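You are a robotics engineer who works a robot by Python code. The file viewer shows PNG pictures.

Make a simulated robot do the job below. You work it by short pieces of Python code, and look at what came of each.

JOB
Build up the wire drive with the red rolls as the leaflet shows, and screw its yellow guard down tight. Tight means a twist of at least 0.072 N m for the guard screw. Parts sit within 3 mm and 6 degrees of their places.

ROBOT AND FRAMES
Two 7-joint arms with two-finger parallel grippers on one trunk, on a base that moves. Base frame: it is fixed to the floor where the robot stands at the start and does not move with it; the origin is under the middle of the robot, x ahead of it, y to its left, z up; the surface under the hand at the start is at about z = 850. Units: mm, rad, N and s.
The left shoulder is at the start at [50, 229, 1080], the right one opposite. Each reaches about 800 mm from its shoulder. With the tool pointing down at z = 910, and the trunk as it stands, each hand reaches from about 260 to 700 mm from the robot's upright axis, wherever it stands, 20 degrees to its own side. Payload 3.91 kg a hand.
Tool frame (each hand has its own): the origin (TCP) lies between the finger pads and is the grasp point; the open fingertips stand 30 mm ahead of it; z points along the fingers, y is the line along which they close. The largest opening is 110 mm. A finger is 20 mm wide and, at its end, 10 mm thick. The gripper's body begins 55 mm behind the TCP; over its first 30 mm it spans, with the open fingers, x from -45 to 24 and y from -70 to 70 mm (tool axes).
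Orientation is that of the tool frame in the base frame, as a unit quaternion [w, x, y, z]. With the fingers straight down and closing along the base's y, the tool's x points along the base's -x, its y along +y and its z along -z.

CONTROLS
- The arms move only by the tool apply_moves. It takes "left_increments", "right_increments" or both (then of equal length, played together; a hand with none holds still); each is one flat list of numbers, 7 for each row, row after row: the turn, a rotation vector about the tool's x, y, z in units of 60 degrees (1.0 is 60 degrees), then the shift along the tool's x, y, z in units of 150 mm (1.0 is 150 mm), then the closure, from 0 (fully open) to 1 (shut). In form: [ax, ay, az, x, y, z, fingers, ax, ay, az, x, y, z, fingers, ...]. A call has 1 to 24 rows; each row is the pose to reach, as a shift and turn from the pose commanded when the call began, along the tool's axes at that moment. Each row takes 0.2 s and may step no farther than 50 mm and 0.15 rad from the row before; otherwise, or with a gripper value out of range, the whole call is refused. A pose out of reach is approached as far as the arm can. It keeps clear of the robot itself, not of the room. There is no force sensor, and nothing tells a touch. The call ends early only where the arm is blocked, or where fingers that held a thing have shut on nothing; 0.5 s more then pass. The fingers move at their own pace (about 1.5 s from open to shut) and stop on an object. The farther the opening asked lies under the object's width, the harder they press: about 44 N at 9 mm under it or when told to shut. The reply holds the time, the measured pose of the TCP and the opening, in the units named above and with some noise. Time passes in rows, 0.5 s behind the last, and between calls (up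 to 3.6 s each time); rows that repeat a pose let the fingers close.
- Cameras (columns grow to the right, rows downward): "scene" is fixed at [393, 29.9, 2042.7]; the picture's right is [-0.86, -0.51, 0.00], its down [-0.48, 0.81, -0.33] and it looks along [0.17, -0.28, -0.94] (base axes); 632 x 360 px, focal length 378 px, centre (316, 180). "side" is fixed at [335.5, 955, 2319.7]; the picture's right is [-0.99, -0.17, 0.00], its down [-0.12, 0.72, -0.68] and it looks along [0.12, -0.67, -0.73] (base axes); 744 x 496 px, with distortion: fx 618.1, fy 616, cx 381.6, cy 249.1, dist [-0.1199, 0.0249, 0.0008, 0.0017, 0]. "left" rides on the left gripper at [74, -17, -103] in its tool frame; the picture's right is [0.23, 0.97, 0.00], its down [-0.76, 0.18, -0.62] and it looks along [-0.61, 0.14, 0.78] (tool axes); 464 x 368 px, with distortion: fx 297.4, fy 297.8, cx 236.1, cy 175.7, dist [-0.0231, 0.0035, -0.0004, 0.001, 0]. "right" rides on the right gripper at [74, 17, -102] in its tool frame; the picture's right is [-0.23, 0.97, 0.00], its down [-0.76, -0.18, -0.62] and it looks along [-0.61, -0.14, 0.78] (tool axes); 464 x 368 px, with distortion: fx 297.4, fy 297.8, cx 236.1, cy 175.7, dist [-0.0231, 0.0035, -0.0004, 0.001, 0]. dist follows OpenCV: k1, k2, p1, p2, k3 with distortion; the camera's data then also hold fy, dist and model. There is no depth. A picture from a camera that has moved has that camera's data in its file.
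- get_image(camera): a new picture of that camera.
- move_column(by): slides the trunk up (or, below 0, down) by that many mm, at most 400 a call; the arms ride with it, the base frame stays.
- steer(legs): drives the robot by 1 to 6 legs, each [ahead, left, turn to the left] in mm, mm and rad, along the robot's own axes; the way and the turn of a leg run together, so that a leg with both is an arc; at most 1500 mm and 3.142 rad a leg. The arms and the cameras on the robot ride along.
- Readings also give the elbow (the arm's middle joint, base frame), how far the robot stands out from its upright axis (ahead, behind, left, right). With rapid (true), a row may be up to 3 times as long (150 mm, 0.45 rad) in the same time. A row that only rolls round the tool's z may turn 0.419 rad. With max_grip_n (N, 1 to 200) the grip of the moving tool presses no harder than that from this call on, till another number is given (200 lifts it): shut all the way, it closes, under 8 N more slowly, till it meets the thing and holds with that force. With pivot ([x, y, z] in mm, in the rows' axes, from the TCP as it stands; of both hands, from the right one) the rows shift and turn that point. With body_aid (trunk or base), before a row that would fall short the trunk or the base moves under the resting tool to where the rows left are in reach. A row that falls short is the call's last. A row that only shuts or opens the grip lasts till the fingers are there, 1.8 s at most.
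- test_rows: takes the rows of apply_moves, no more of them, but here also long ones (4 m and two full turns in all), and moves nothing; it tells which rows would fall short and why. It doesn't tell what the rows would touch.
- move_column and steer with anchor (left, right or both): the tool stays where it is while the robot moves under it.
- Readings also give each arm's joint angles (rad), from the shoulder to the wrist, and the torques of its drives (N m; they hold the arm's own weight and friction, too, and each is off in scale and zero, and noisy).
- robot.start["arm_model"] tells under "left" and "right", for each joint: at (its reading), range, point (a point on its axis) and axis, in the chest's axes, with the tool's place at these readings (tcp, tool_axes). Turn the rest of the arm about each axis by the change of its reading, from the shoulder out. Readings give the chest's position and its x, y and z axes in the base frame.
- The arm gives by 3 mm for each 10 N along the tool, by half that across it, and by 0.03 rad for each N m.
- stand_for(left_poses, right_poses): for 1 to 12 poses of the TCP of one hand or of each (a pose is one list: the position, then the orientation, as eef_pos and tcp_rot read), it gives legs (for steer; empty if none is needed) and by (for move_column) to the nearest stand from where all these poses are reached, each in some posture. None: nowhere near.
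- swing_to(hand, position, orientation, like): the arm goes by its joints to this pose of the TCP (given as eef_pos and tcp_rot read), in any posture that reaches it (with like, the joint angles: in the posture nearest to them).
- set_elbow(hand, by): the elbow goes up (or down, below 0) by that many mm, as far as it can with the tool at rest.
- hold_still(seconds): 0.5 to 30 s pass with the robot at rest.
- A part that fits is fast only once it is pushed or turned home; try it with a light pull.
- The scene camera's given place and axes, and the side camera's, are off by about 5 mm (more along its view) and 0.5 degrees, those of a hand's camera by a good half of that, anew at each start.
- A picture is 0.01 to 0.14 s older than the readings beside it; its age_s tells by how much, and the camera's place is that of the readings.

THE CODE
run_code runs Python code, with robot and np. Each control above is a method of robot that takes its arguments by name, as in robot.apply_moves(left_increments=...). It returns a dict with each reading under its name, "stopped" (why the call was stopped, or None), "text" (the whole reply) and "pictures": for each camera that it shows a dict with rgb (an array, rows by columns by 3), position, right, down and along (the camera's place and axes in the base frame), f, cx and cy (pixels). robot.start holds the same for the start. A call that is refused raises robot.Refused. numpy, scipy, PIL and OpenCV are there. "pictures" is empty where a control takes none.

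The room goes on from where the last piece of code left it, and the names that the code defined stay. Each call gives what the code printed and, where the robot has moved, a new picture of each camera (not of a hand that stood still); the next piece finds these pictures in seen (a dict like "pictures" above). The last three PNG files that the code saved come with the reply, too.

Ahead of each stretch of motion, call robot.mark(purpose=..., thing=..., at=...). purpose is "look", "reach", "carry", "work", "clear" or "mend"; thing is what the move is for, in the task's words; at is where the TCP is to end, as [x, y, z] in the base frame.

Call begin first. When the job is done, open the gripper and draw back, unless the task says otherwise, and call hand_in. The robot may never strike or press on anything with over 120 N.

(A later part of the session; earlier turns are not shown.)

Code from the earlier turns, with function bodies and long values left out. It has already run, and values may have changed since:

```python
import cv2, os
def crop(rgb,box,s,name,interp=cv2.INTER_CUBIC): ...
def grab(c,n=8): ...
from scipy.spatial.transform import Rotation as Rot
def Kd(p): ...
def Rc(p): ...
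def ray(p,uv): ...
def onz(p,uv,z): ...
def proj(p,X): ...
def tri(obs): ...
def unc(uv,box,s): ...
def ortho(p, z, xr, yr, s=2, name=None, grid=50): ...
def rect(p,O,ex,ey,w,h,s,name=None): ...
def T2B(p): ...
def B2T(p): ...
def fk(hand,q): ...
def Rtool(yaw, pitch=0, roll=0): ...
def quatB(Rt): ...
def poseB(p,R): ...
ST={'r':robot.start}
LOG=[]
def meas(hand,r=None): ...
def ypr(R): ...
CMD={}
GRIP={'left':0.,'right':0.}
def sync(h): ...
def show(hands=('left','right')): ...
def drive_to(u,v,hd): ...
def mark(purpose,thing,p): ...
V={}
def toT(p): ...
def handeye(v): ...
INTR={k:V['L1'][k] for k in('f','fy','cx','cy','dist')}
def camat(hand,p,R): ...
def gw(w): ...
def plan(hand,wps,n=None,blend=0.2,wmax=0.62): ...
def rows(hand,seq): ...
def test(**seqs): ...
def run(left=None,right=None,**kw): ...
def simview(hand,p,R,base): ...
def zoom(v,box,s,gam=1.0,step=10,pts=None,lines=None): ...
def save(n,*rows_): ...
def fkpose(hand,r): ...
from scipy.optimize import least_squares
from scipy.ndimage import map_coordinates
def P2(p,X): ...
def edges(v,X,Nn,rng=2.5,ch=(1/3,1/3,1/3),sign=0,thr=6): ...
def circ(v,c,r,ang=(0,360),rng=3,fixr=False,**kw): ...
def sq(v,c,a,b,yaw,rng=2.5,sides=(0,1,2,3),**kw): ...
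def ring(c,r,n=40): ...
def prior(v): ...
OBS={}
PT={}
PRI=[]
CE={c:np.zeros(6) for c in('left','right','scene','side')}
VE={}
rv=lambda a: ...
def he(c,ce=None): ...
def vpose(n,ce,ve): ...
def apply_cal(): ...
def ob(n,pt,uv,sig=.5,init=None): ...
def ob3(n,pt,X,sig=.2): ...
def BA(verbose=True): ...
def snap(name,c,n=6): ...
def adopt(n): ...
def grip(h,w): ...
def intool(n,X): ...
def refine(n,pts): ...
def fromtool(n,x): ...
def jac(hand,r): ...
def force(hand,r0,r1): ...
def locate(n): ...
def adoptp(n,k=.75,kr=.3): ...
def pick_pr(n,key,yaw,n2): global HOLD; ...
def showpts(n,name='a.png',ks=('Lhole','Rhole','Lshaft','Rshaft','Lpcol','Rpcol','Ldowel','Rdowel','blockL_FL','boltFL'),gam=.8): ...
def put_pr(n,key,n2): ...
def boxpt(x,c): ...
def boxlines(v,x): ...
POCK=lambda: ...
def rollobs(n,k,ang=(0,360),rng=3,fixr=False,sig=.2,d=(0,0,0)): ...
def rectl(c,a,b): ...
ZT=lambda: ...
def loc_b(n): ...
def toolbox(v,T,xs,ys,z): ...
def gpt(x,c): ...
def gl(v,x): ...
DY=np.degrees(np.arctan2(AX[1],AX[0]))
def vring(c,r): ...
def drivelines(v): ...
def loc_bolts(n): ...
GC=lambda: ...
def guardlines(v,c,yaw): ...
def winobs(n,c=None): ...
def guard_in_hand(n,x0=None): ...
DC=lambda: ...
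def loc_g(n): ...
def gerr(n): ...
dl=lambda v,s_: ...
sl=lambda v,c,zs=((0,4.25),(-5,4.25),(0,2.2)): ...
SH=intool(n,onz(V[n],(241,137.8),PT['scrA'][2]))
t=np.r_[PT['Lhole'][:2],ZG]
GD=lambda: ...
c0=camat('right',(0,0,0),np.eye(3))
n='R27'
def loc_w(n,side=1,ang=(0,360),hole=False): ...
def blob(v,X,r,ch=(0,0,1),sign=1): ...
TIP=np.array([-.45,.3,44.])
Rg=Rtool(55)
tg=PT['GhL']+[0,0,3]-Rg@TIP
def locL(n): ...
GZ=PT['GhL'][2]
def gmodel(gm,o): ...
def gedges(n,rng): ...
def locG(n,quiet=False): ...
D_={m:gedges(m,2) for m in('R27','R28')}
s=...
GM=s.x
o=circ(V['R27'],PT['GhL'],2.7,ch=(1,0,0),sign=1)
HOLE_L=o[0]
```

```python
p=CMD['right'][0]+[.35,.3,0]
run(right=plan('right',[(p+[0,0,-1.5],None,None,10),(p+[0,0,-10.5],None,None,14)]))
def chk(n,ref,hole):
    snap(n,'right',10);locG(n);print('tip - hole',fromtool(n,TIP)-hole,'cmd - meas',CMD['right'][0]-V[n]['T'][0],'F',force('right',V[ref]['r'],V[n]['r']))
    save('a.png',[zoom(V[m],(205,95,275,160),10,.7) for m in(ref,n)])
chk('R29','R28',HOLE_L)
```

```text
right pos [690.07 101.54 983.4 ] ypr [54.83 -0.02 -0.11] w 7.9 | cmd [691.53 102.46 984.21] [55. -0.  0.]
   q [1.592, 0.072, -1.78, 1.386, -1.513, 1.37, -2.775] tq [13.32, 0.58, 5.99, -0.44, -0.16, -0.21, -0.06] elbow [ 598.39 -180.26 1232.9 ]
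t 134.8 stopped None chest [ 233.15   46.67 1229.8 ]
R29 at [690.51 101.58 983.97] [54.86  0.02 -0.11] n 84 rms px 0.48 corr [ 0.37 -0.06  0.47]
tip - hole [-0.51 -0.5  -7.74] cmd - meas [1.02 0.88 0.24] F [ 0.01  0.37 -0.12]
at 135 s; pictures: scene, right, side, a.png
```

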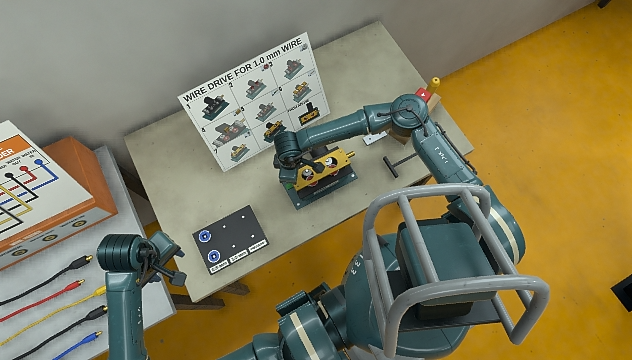

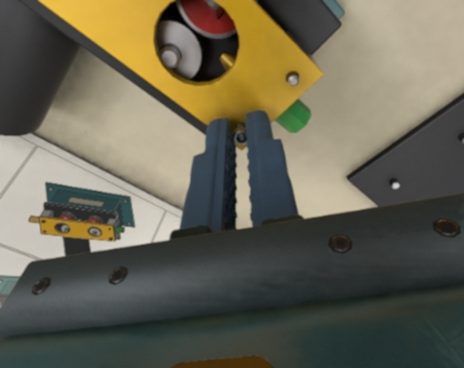

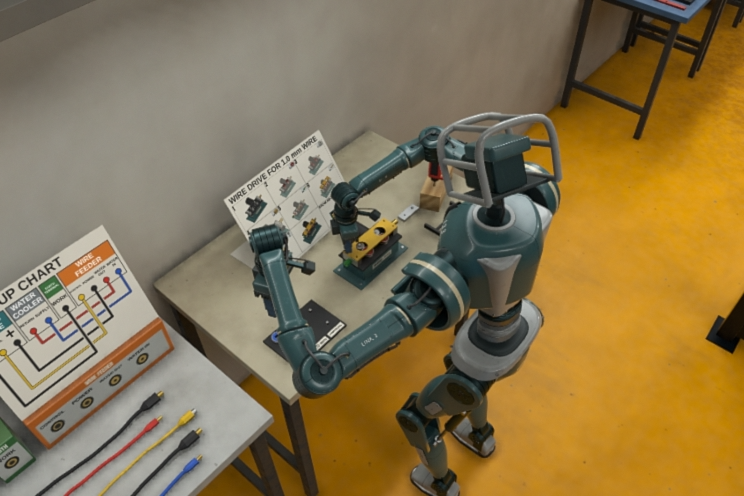

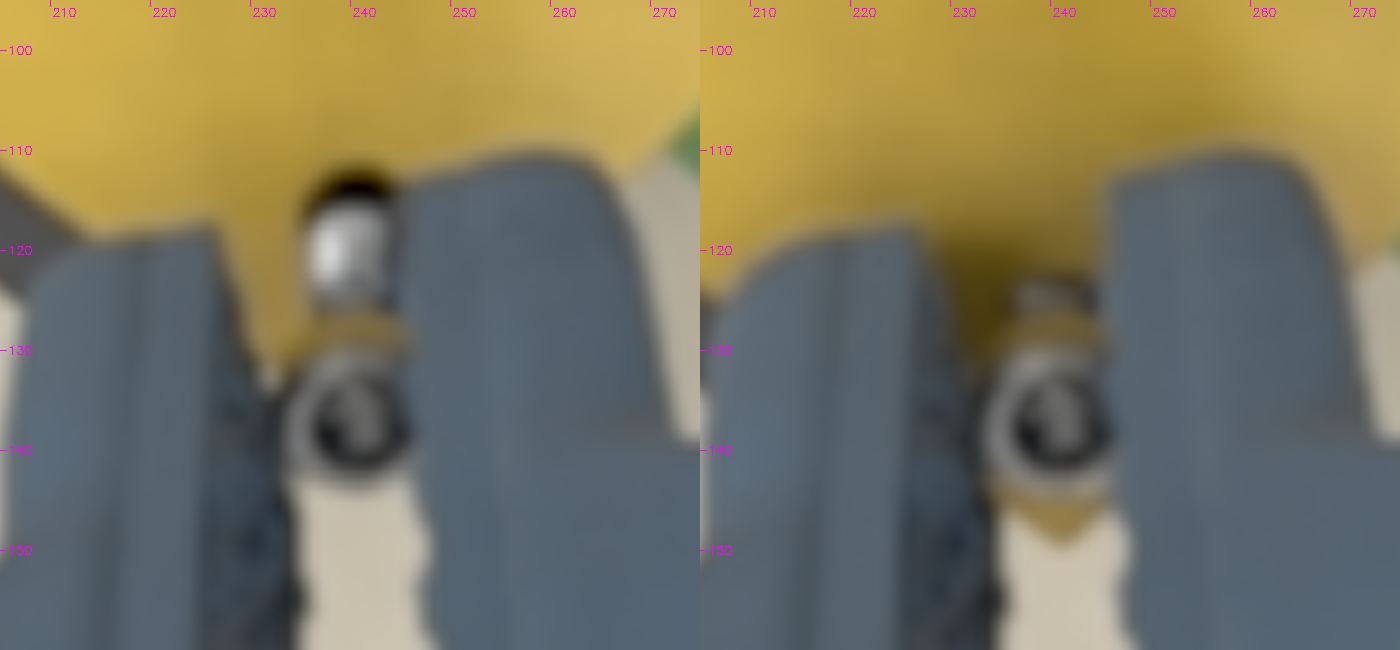

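```python
p=CMD['right'][0]+[.2,.2,-5.4]
run(right=plan('right',[(p,None,None,10)]))
chk('R30','R29',HOLE_L)
```

```text
right pos [690.02 101.63 982.3 ] ypr [54.83 -0.    0.  ] w 7.9 | cmd [691.73 102.66 978.81] [55. -0.  0.]
   q [1.588, 0.068, -1.782, 1.381, -1.513, 1.368, -2.779] tq [11.73, 0.22, 4.64, -1.44, -0.7, -0.7, -0.12] elbow [ 598.11 -179.38 1234.5 ]
t 135.9 stopped None chest [ 234.    46.6 1231.3]
R30 at [690.2  101.62 982.55] [54.88 -0.01  0.02] n 83 rms px 0.47 corr [ 0.14 -0.23  0.43]
tip - hole [-0.92 -0.41 -9.17] cmd - meas [ 1.53  1.04 -3.73] F [ 3.35  2.17 -6.09]
at 136 s; pictures: scene, side, a.png
```

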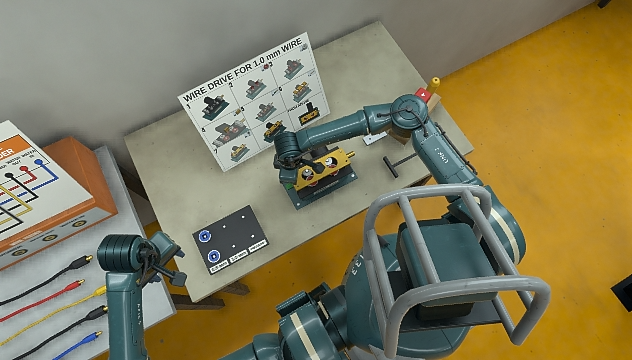

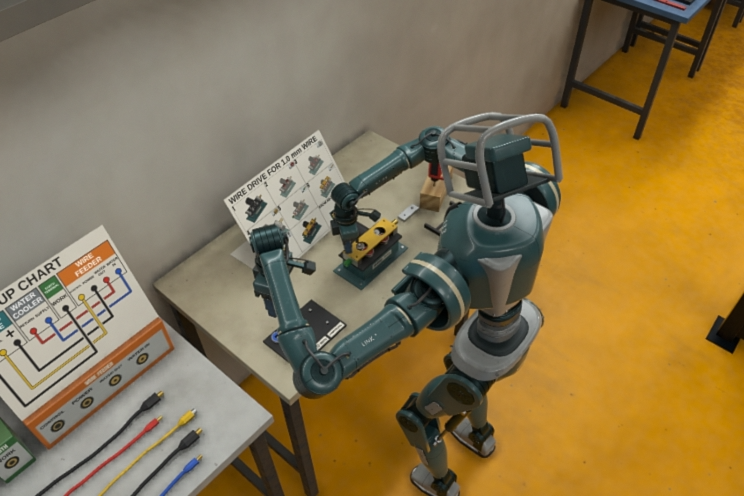

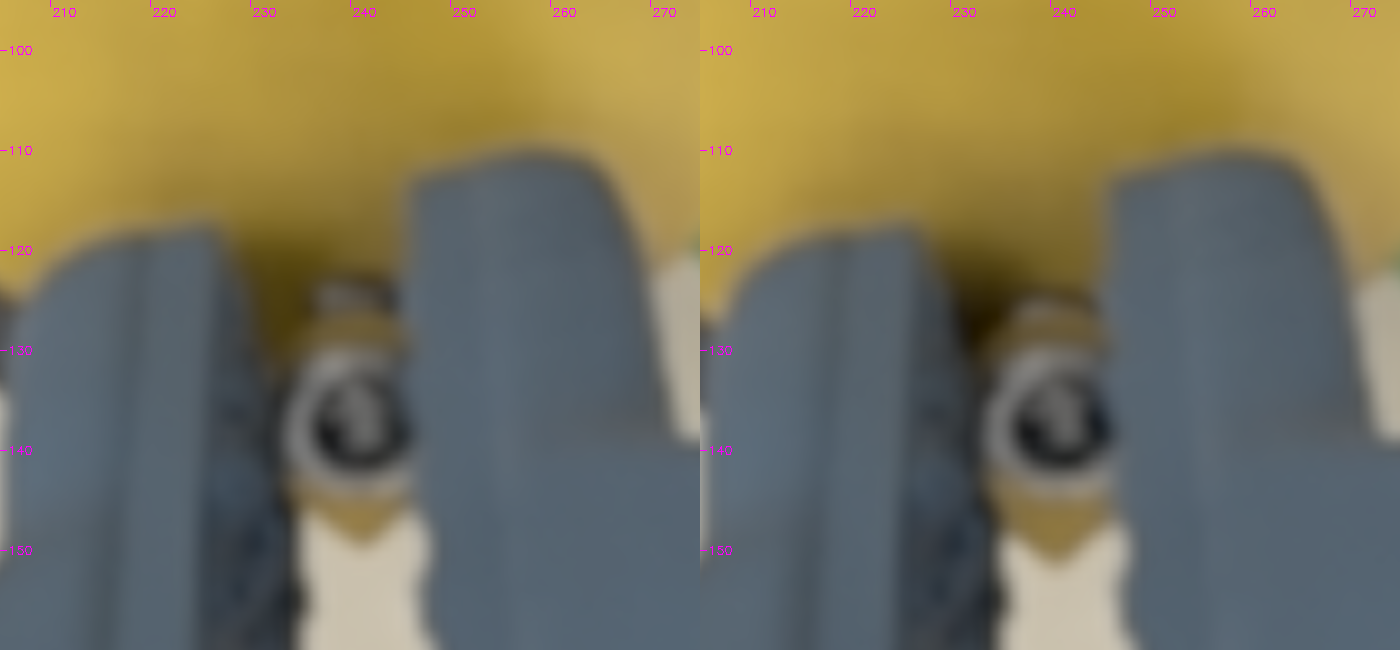

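```python
def rollrows(h,ang,step=.41,g=None,ease=True):
    p,R=CMD[h];g=GRIP[h] if g is None else g
    N=int(np.ceil(abs(ang)/step+(1 if ease else 0)-1e-9));w=np.ones(N)
    if ease and N>2: w[0]=w[-1]=.5
    a=np.cumsum(w)/w.sum()*ang
    return a
def roll(h,ang,step=.41,pre=(),post=(),ease=True,quiet=False,**kw):
    # pure rolls about the tool's z; pre/post: (shift in table axes, closure) rows before/after
    p0,R0_=CMD[h];o=[];g=GRIP[h];d=np.zeros(3)
    for sh,gg in pre:
        d=d+R0_.T@np.array(sh,float);g=g if gg is None else gg;o+=[0,0,0,*(d/150),g]
    A=rollrows(h,ang,step,ease=ease)
    for a in A: o+=[0,0,a/np.radians(60),*(d/150),g]
    for sh,gg in post:
        d=d+R0_.T@np.array(sh,float);g=g if gg is None else gg;o+=[0,0,ang/np.radians(60),*(d/150),g]
    r=robot.apply_moves(**{h+'_increments':[float(x) for x in o]},**kw);ST['r']=r;LOG.append({k:v for k,v in r.items() if k!='pictures'})
    CMD[h]=(p0+R0_@d,R0_@Rot.from_rotvec([0,0,ang]).as_matrix());GRIP[h]=g
    if r['stopped']: print('STOPPED',r['text']);sync(h)
    if not quiet: show((h,))
    return r
mark('work','first guard screw',HOLE_L+[0,0,33])
r=roll('right',5.9,step=.33,pre=[((0,0,.8),None)])
print([l for l in r['text'].split('\n') if 'allow' in l])
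chk('R31','R30',HOLE_L);print(force('right',V['R29']['r'],V['R31']['r']))
```

```text
right pos [691.19 101.62 981.8 ] ypr [76.96 -0.17  0.2 ] w 7.9 | cmd [691.73 102.66 979.61] [76.95 -0.    0.  ]
   q [1.901, -0.08, -2.224, 1.374, -1.037, 1.026, 3.004] tq [12.42, 1.6, 4.67, -2.48, -0.14, -0.71, -0.04] elbow [ 582.74 -138.61 1318.6 ]
t 140.4 stopped None chest [ 233.78   46.   1231.1 ]
["right joints allow a turn about the tool's z of: [0.0, -6.109]"]
R31 at [691.07 101.28 981.64] [76.83 -0.15  0.22] n 75 rms px 0.44 corr [ 0.12 -0.02  0.06]
tip - hole [ -0.42  -0.86 -10.07] cmd - meas [ 0.66  1.37 -2.03] F [-0.53 -0.51  2.72]
[ 3.51  1.07 -3.61]
at 140 s; pictures: scene, right, side, a.png
```

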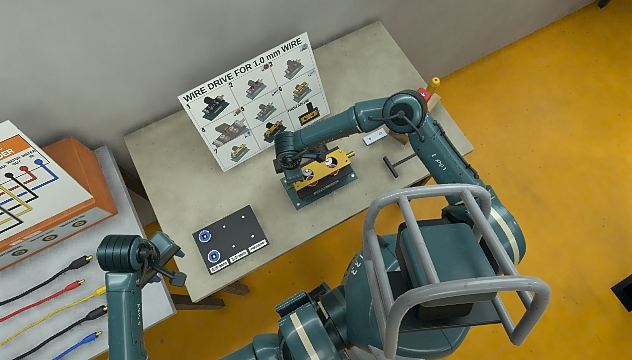

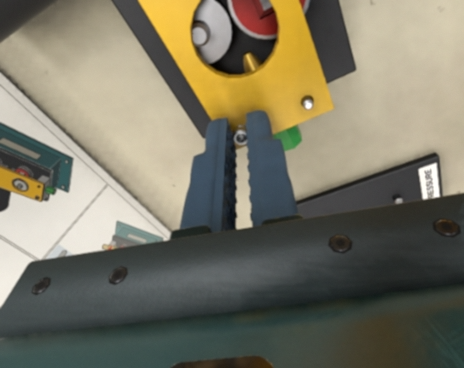

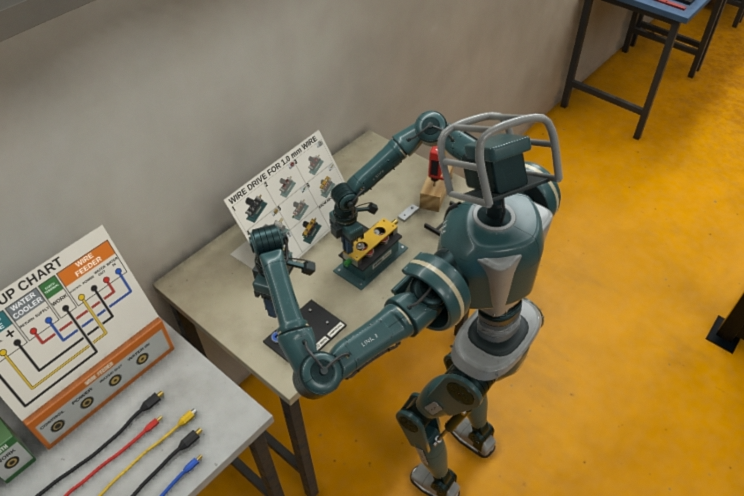

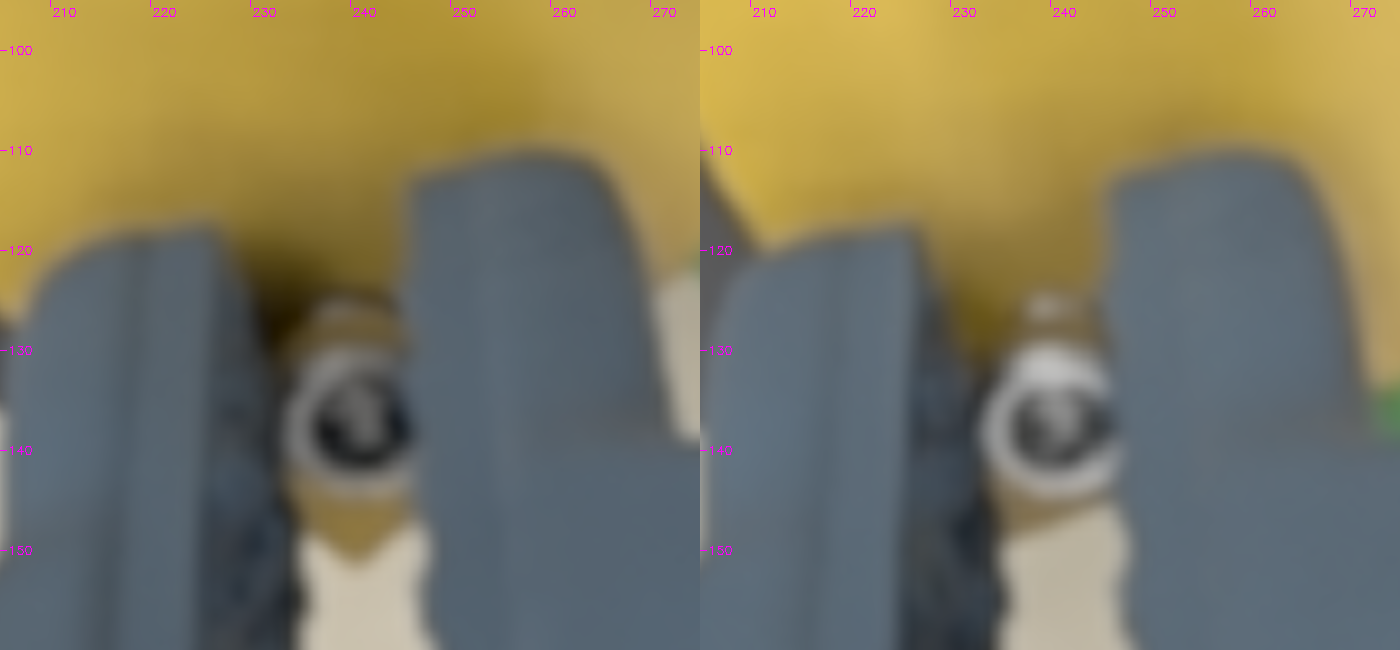

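```python
p=CMD['right'][0]+[0,0,5]
run(right=plan('right',[(p,None,None,15)]))
chk('R32','R31',HOLE_L);print(force('right',V['R29']['r'],V['R32']['r']))
```

```text
right pos [691.19 101.62 981.8 ] ypr [77.11 -0.17  0.2 ] w 7.9 | cmd [691.73 102.66 984.61] [76.95 -0.    0.  ]
   q [1.901, -0.08, -2.222, 1.377, -1.038, 1.028, 3.004] tq [16.18, 3.28, 6.86, -3.63, -0.05, -0.45, -0.14] elbow [ 582.74 -138.61 1318.6 ]
t 141.2 stopped None chest [ 235.15   46.23 1230.6 ]
R32 at [691.02 101.48 981.56] [77.09 -0.19  0.19] n 72 rms px 0.39 corr [ 0.18 -0.29  0.23]
tip - hole [ -0.45  -0.7  -10.16] cmd - meas [0.7  1.18 3.06] F [-0.69 -1.32 10.31]
[ 2.8  -0.24  6.7 ]
at 141 s; pictures: scene, side, a.png
```

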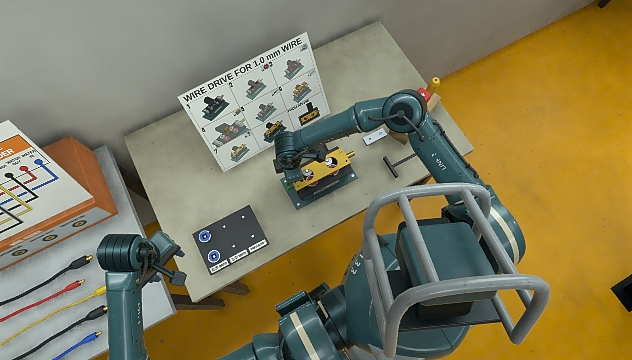

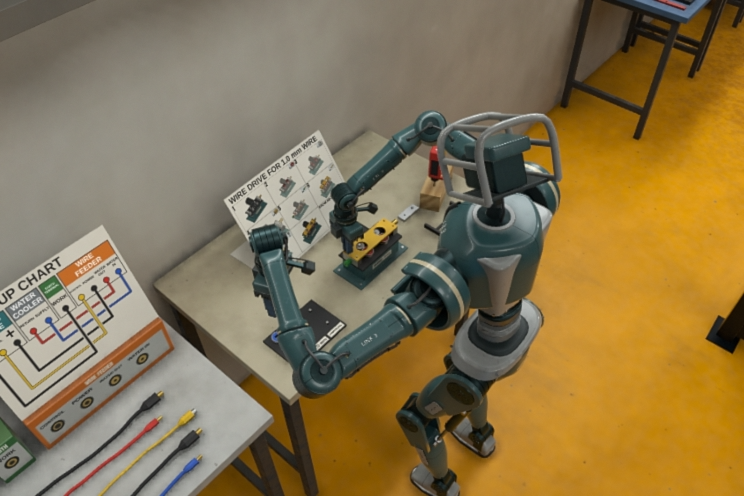

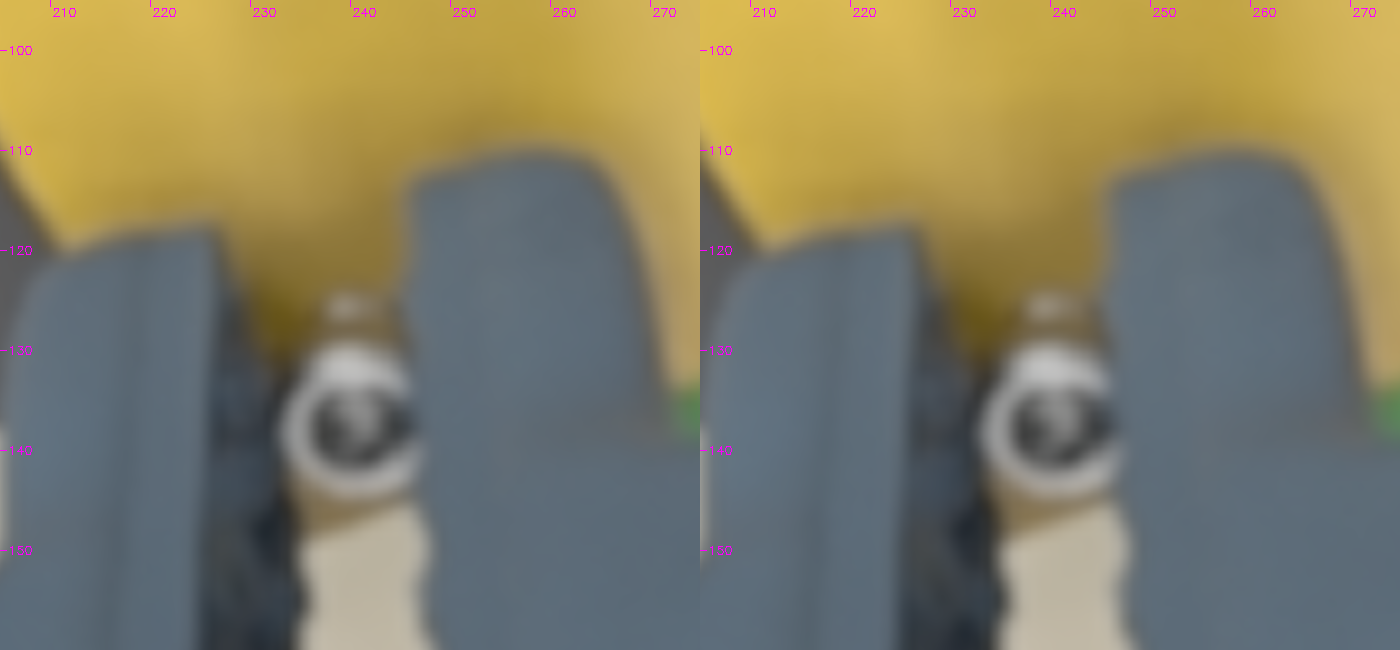

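```python
def headz(n,hole,z0):
    v=V[n];I=v['rgb'][...,2];t_=np.radians(np.arange(0,360,15));N=np.stack([np.cos(t_),np.sin(t_),0*t_],1)
    best=None
    for z in np.arange(z0-5,z0+4,.1):
        for dy in np.arange(-.8,.81,.1):
            c=np.r_[hole[:2],z]+dy*v['T'][1][:,1];f=lambda r:map_coordinates(I,P2(v,c+r*N)[:,::-1].T,order=1)
            sc=np.sqrt(np.abs(d:=f(3.0)-f(1.7)))@np.sign(d)
            if best is None or sc>best[0]: best=(sc,z,dy)
    return best[1],best[2]
CNT=[32]
def nxt(): CNT[0]+=1;return 'R%d'%CNT[0]
def back(z,hole,ang=-5.6,z0=955):
    dz=z-CMD['right'][0][2]
    roll('right',ang,pre=[((0,0,dz),None),((0,0,0),gw(15))] if abs(dz)>.01 else [((0,0,0),gw(15))],quiet=True)
    n=nxt();snap(n,'right',10);locG(n,True);hz=headz(n,hole,z0);r=ST['r']
    print(n,'open: tcp',V[n]['T'][0]-hole,ypr(V[n]['T'][1]),'w',r['right_width'],'q7',r['right_joint angles'][6],'t7',r['right_joint torques'][6],'head top above guard %.2f dy %.1f'%(hz[0]-hole[2],hz[1]));return n
def fwd(hole,ref,ang=5.6,dz=-.5,N=14,sh=(0,0)):
    roll('right',ang,pre=[((sh[0],sh[1],0),None)]*int(np.hypot(*sh)>.01)+[((0,0,0),1.),((0,0,dz),None)],quiet=True,max_grip_n=N)
    n=nxt();snap(n,'right',10);locG(n,True);r=ST['r']
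    print(n,'turned: tcp',V[n]['T'][0]-hole,ypr(V[n]['T'][1]),'w',r['right_width'],'q7',r['right_joint angles'][6],'t7',r['right_joint torques'][6],'F',force('right',V[ref]['r'],r),'t',r['clock']);return n
a=back(981.3,HOLE_L,-5.75);show(('right',))
b=fwd(HOLE_L,a,5.55)
save('a.png',[zoom(V[m],(205,100,275,165),10,.7) for m in(a,b)])
```

```text
R33 open: tcp [-0.27  0.24 34.21] [46.41  0.02  0.18] w 15.0 q7 -2.641 t7 -0.05 head top above guard 7.59 dy 0.3
right pos [690.85 103.75 982.  ] ypr [46.33  0.03  0.23] w 15.0 | cmd [691.73 102.66 981.3 ] [46.41 -0.    0.  ]
   q [1.641, 0.056, -1.848, 1.377, -1.443, 1.314, -2.641] tq [13.87, 1.13, 5.77, -0.5, -0.2, -0.25, -0.05] elbow [ 595.46 -173.74 1247.4 ]
t 145.5 stopped None chest [ 233.8    46.94 1230.1 ]
R34 turned: tcp [ 0.15  0.23 33.36] [88.09  0.04 -0.16] w 7.9 q7 2.834 t7 -0.06 F [ 1.09 -1.5  -1.8 ] t 149.8
at 150 s; pictures: scene, right, side, a.png
```

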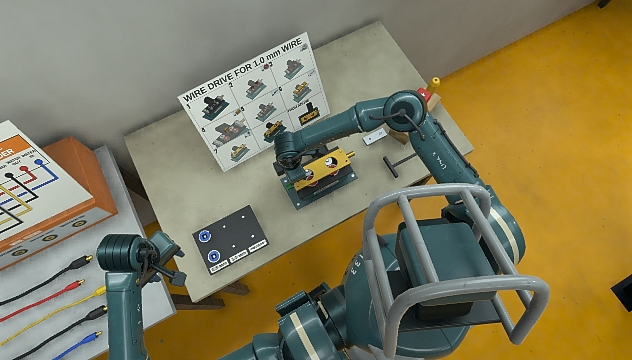

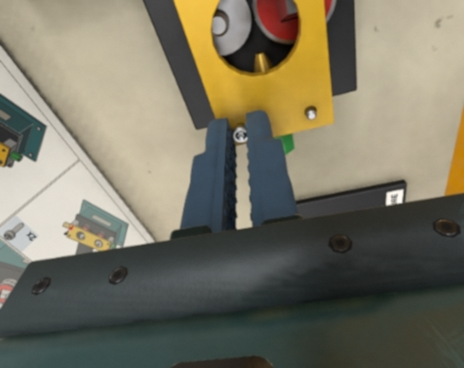

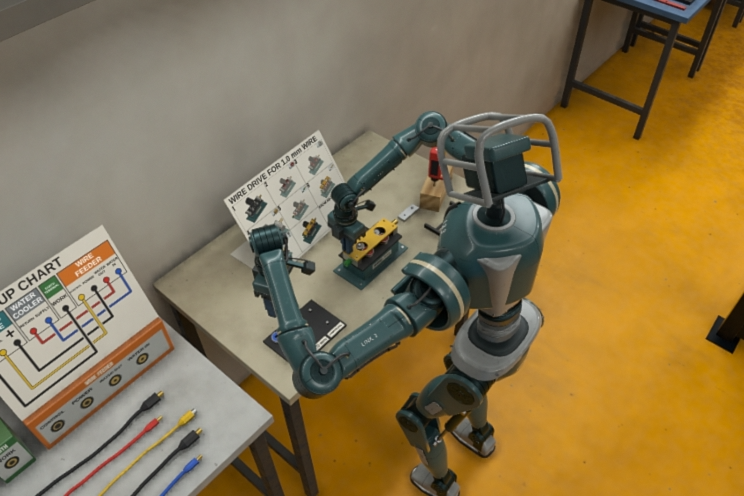

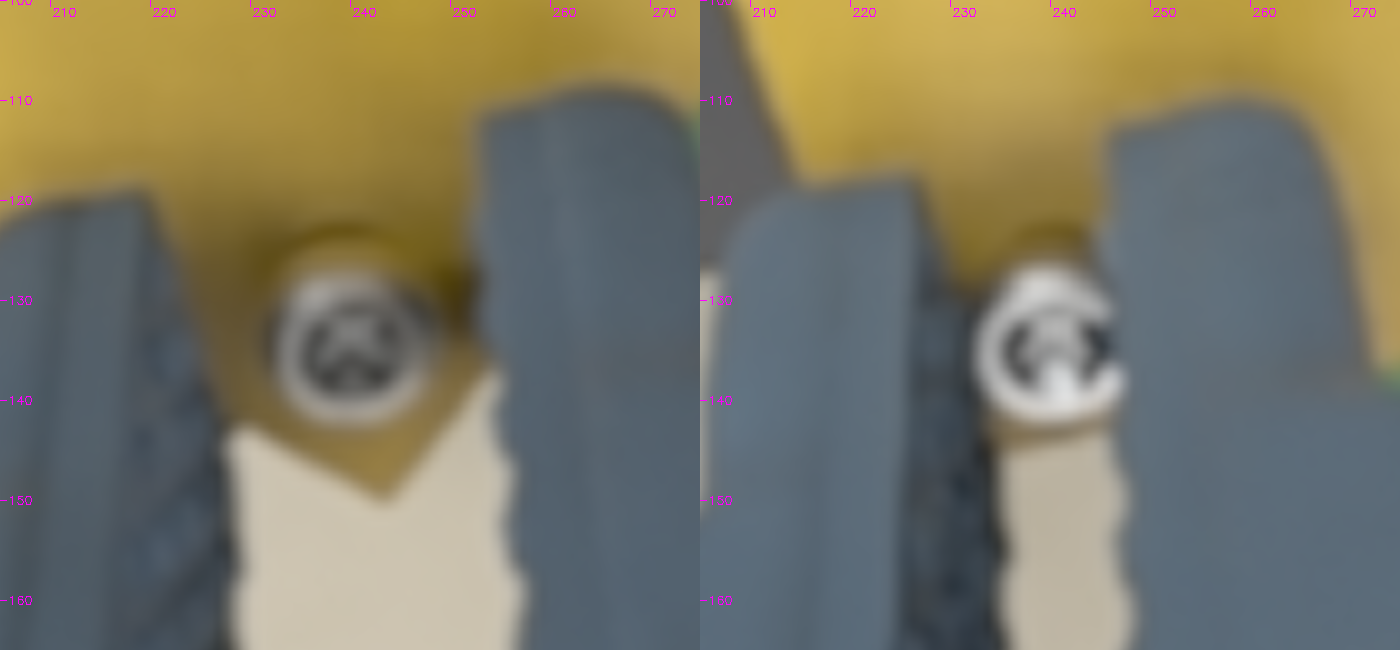

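```python
ims=[]
for i,(z,ab) in enumerate(((980.0,-5.58),(979.4,-5.4),(979.0,-5.4))):
    a=back(z,HOLE_L,ab,954);b=fwd(HOLE_L,a,5.4,dz=-.4 if i<2 else -.1);ims+=[a]
    if ST['r']['right_joint torques'][6]>.03 or ST['r']['stopped']: break
show(('right',))
save('a.png',[zoom(V[m],(215,110,265,160),8,.7) for m in ims+[b]])
```

```text
R35 open: tcp [ 0.07 -0.05 33.01] [48.46 -0.12  0.04] w 14.9 q7 -2.674 t7 -0.09 head top above guard 6.79 dy 0.5
R36 turned: tcp [ 0.43  0.35 31.96] [98.66 -0.01  0.06] w 7.9 q7 2.658 t7 -0.05 F [ 2.18 -4.79 -0.02] t 158.2
R37 open: tcp [-0.88 -0.29 31.43] [48.42  0.25  0.11] w 14.9 q7 -2.669 t7 -0.12 head top above guard 5.39 dy 0.8
R38 turned: tcp [ 0.56 -1.09 31.35] [98.69 -0.07 -0.08] w 8.0 q7 2.672 t7 -0.05 F [ 1.5  -0.75 -0.19] t 166.4
R39 open: tcp [ 0.24 -1.34 32.66] [48.21 -0.14  0.13] w 14.9 q7 -2.67 t7 -0.05 head top above guard 4.39 dy -0.4
R40 turned: tcp [ 0.54 -0.79 31.41] [98.62  0.08  0.06] w 8.0 q7 2.672 t7 -0.12 F [ 2.68 -1.35  2.02] t 175.3
right pos [692.22 102.23 978.6 ] ypr [98.52  0.06  0.1 ] w 8.0 | cmd [691.73 102.66 978.9 ] [98.73 -0.    0.  ]
   q [1.831, -0.035, -2.126, 1.375, -1.162, 1.094, 2.672] tq [14.34, 2.5, 5.55, -2.43, -0.24, -0.09, -0.12] elbow [ 587.04 -147.23 1296.3 ]
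t 175.3 stopped None chest [ 234.81   47.2  1229.9 ]
at 175 s; pictures: scene, right, side, a.png
```

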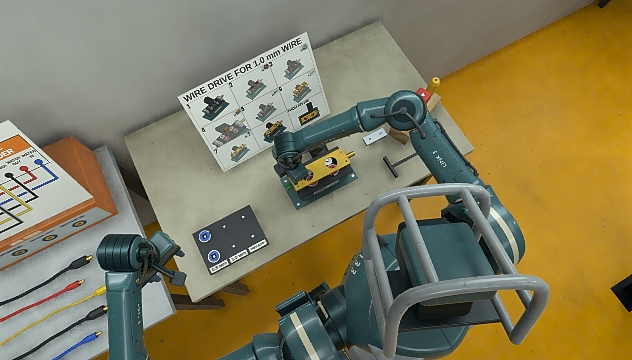

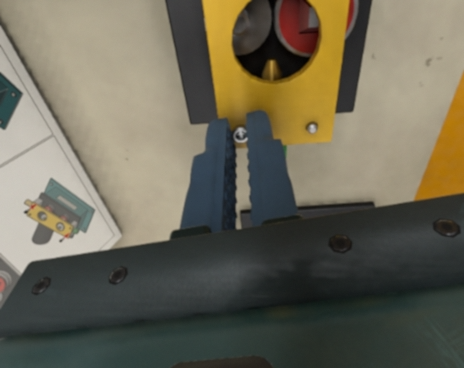

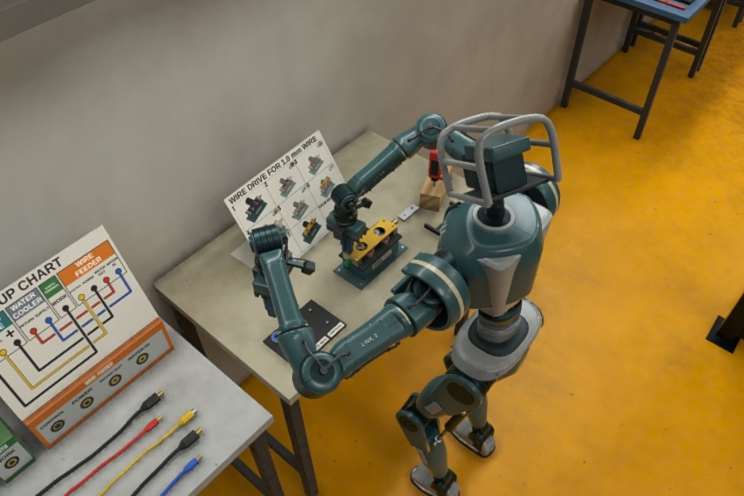

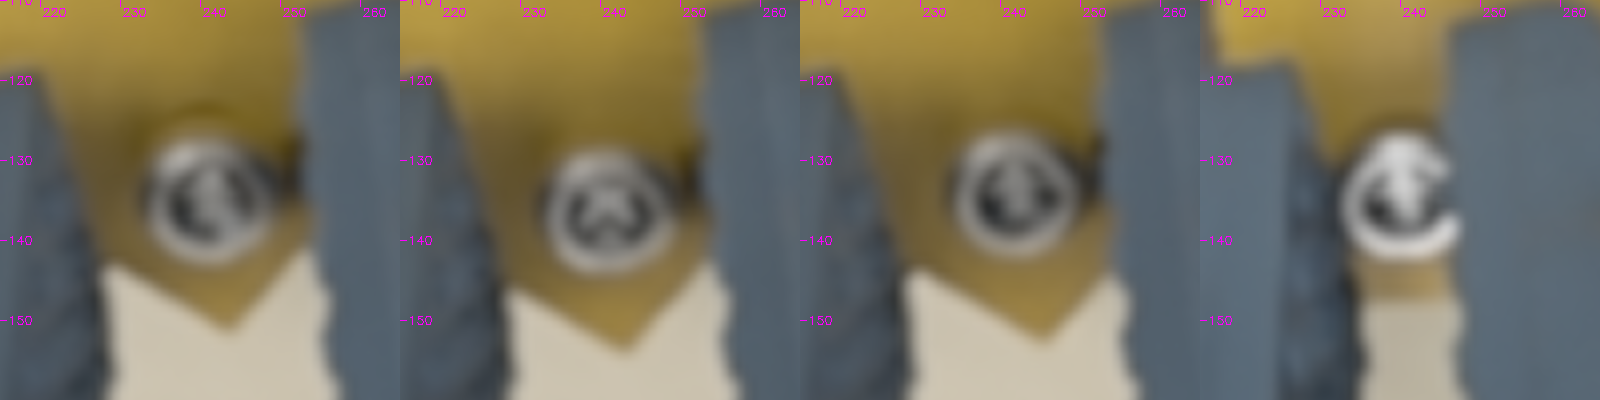

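```python
a=back(978.7,HOLE_L,-5.4,952);b=fwd(HOLE_L,a,5.4,dz=0)
save('a.png',[zoom(V[m],(220,115,260,155),12,.7) for m in ('R39',a,b)])
```

```text
R41 open: tcp [ 0.24 -1.31 32.27] [48.01  0.    0.06] w 14.6 q7 -2.665 t7 -0.14 head top above guard 4.09 dy -0.4
R42 turned: tcp [ 0.67 -1.45 31.6 ] [98.54 -0.06  0.08] w 7.6 q7 2.677 t7 -0.01 F [ 2.05 -0.69  2.03] t 183.7
at 184 s; pictures: scene, side, a.png
```

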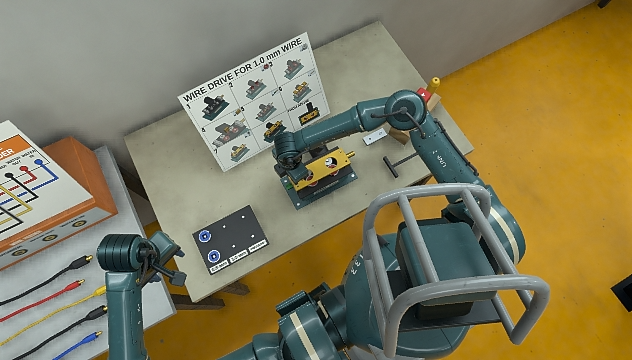

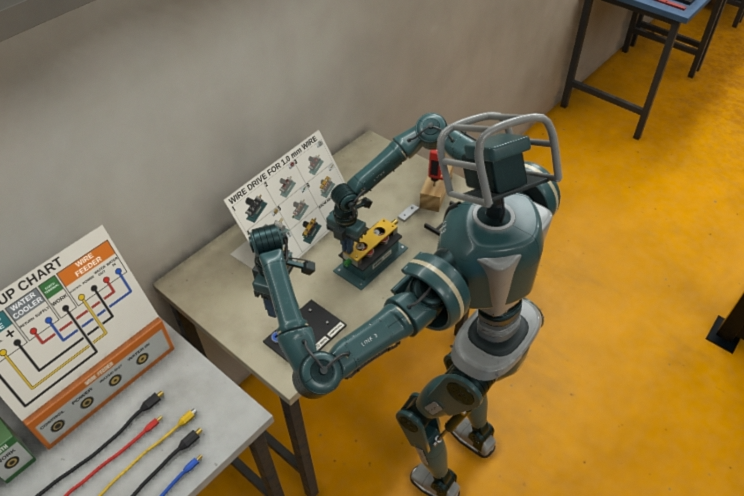

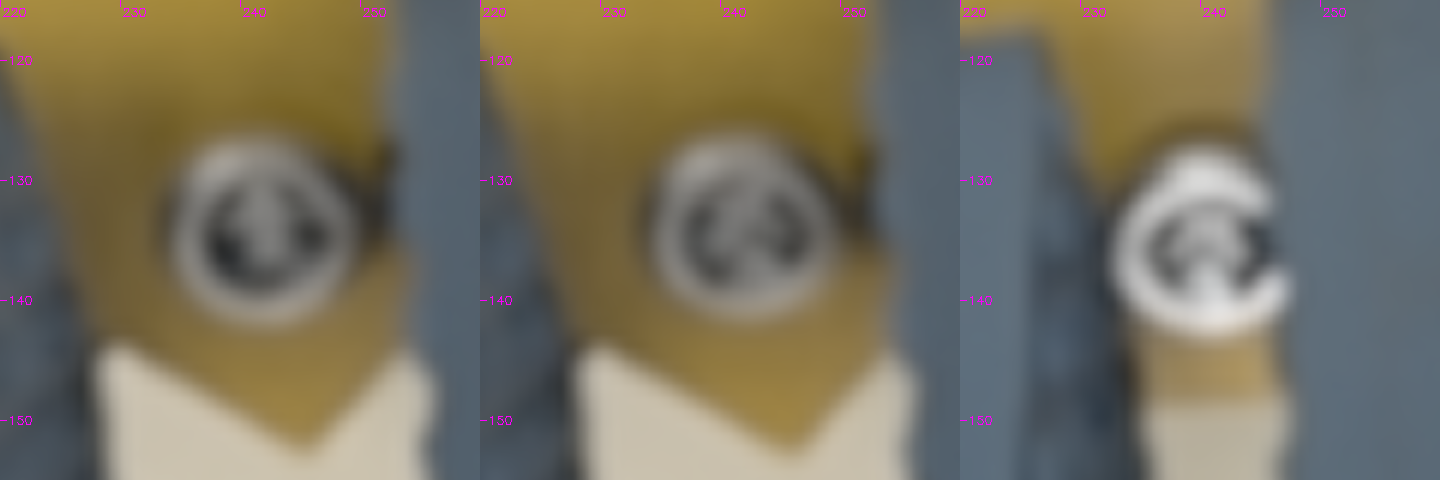

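```python
def headpix(n):
    v=V[n];I=v['rgb'][...,2];t_=np.radians(np.arange(0,360,12));N=np.stack([np.cos(t_),np.sin(t_),0*t_],1);c0=camat('right',(0,0,0),np.eye(3))
    c=np.array([0,0,26.]);u0=P2(c0,c)[0];A=P2(c0,c+3.2*N)-u0;B=P2(c0,c+1.9*N)-u0;C=P2(c0,c+4.4*N)-u0
    gx,gy=np.meshgrid(np.arange(-4,4,.1),np.arange(-8,6,.1));U=u0+np.stack([gx.ravel(),gy.ravel()],1)
    f=lambda D:map_coordinates(I,[(U[:,None,1]+D[:,1]),(U[:,None,0]+D[:,0])],order=1)
    sg=lambda d:np.sign(d)*np.sqrt(np.abs(d))
    a_=f(A);sc=(sg(a_-f(B))+sg(a_-f(C))).sum(1);return U[sc.argmax()]
seq=[('R30',0),('R31',5.9),('R33',5.9),('R34',11.45),('R35',11.45),('R36',16.85),('R37',16.85),('R38',22.25),('R39',22.25),('R40',27.65),('R41',27.65),('R42',33.05)]
def fitscrew(seq,hole):
    U=[headpix(m) for m,_ in seq]
    s=least_squares(lambda x:np.concatenate([P2(V[m],(x[0],x[1],x[2]-x[3]*a_/2/np.pi))[0]-u for (m,a_),u in zip(seq,U)]),[hole[0],hole[1],957,.8])
    print('axis',s.x[:2],'top0',s.x[2]-GZ,'pitch',s.x[3],'sd',np.sqrt(np.diag(np.linalg.inv(s.jac.T@s.jac)))*np.std(s.fun))
    for (m,a_),u in zip(seq,U):
        z=least_squares(lambda z:P2(V[m],(s.x[0],s.x[1],z[0]))[0]-u,[955]).x[0];print(m,u,round(z-GZ,2))
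    return s.x
SX=fitscrew(seq,HOLE_L)
save('a.png',zoom(V['R34'],(0,210,50,255),14,1))
```

```text
axis [691.58 103.18] top0 7.574170927167188 pitch 1.0051801135034886 sd [0.13 0.19 0.45 0.1 ]
R30 [241.3 137.6] 7.46
R31 [240.8 137.8] 6.82
R33 [240.2 135.1] 6.45
R34 [240.4 134.9] 6.1
R35 [241.3 135.4] 5.66
R36 [240.3 135.9] 5.89
R37 [241.1 136.8] 4.22
R38 [240.7 136.8] 3.78
R39 [241.7 134.7] 3.54
R40 [240.4 135.5] 3.14
R41 [241.8 134.5] 3.1
R42 [240.7 135.9] 2.54
at 184 s; pictures: a.png
```

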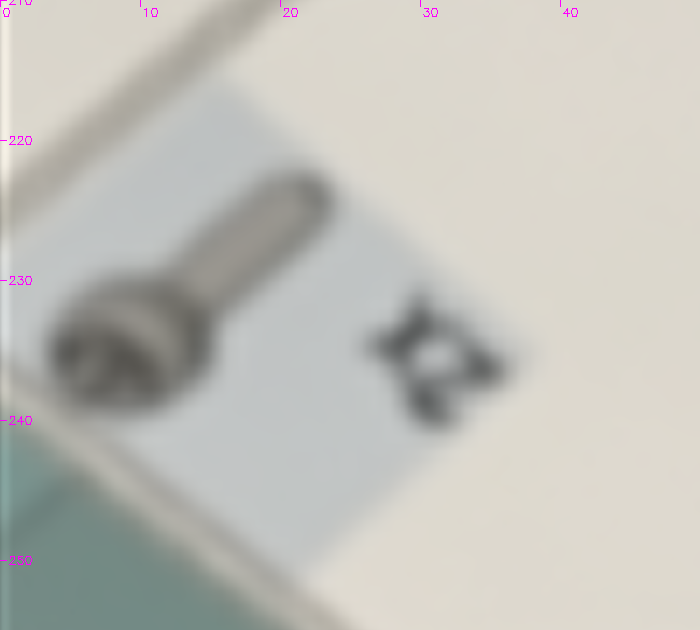

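```python
a=back(978.7,HOLE_L,-5.4,952);b=fwd(HOLE_L,a,5.4,dz=0)
save('a.png',[zoom(V[m],(220,115,260,155),12,.7) for m in ('R41',a,b)])
```

```text
R43 open: tcp [ 0.49 -1.03 31.35] [48.17 -0.02  0.03] w 14.5 q7 -2.667 t7 -0.03 head top above guard 4.09 dy -0.5
R44 turned: tcp [ 0.53 -1.19 31.33] [98.51 -0.05 -0.04] w 7.8 q7 2.688 t7 -0.09 F [-0.49 -1.83  2.16] t 192.7
at 193 s; pictures: scene, side, a.png
```

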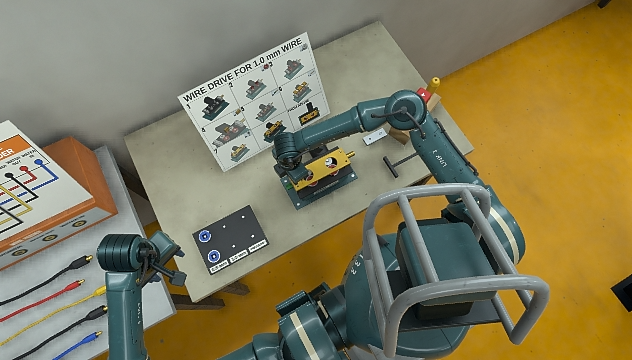

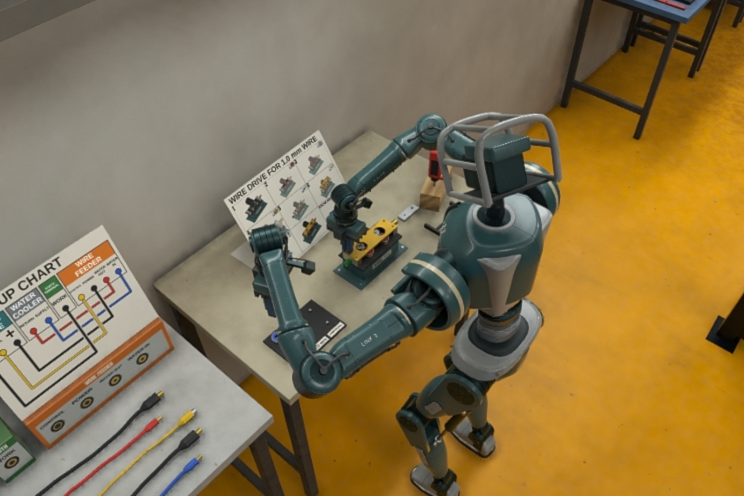

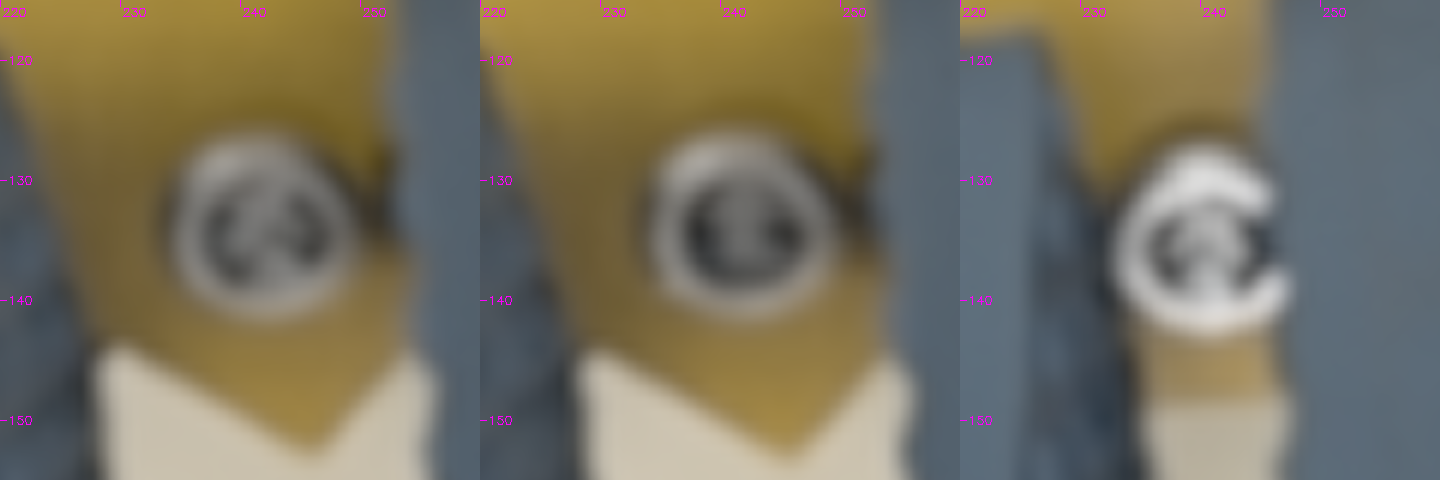

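```python
p=CMD['right'][0].copy();t=PT['scrB']
mark('clear','first guard screw',p+[0,0,25])
run(right=grip('right',19))
snap('R45','right',12);locG('R45')
mark('reach','second guard screw',t+[0,0,24.5])
l=plan('right',[(p+[0,0,22],Rtool(-250),None,70),((695,50,1030),Rtool(-215),None,170),((708,-140,1020),Rtool(-130),None,170),((t[0],t[1]+25,975),Rtool(-92),None,150),((t[0],t[1]+10,925),Rtool(-90),None,110)],wmax=.745)
test(right=l);run(right=l)
n='R46';snap(n,'right',12);snap('S6','scene');snap('D6','side')
save('a.png',zoom(V[n],(170,30,320,230),5,.9,pts=[P2(V[n],PT[k_])[0] for k_ in('scrB','hFL','hBL','hFR')]))
save('b.png',[zoom(V['S6'],(350,60,460,160),7,.7),zoom(V['D6'],(380,130,470,230),7,.7)])
```

```text
right pos [690.59 101.85 979.4 ] ypr [98.53 -0.    0.  ] w 18.7 | cmd [691.73 102.66 978.7 ] [98.73 -0.    0.  ]
   q [1.812, -0.021, -2.098, 1.379, -1.197, 1.115, 2.686] tq [12.62, 2.33, 5.02, -2.17, -0.19, -0.12, -0.14] elbow [ 588.92 -152.74 1295.3 ]
t 193.5 stopped None chest [ 233.94   47.49 1229.7 ]
R45 at [690.88 101.58 978.93] [98.54  0.06  0.07] n 81 rms px 0.48 corr [ 0.2  -1.27  0.11]
right 25 rows: every row is in reach
right pos [ 713.06 -231.96  925.8 ] ypr [-90.22  -0.06  -0.1 ] w 18.7 | cmd [ 714.62 -231.21  925.  ] [-90.  -0.   0.]
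   q [1.674, 0.878, -2.087, 1.649, -1.534, 1.131, -0.805] tq [11.31, -0.64, 5.76, -0.45, -0.13, -0.23, -0.13] elbow [ 503.21 -404.24 1245.  ]
t 199.5 stopped None chest [ 233.37   47.27 1231.1 ]
at 199 s; pictures: scene, right, side, a.png, b.png
```

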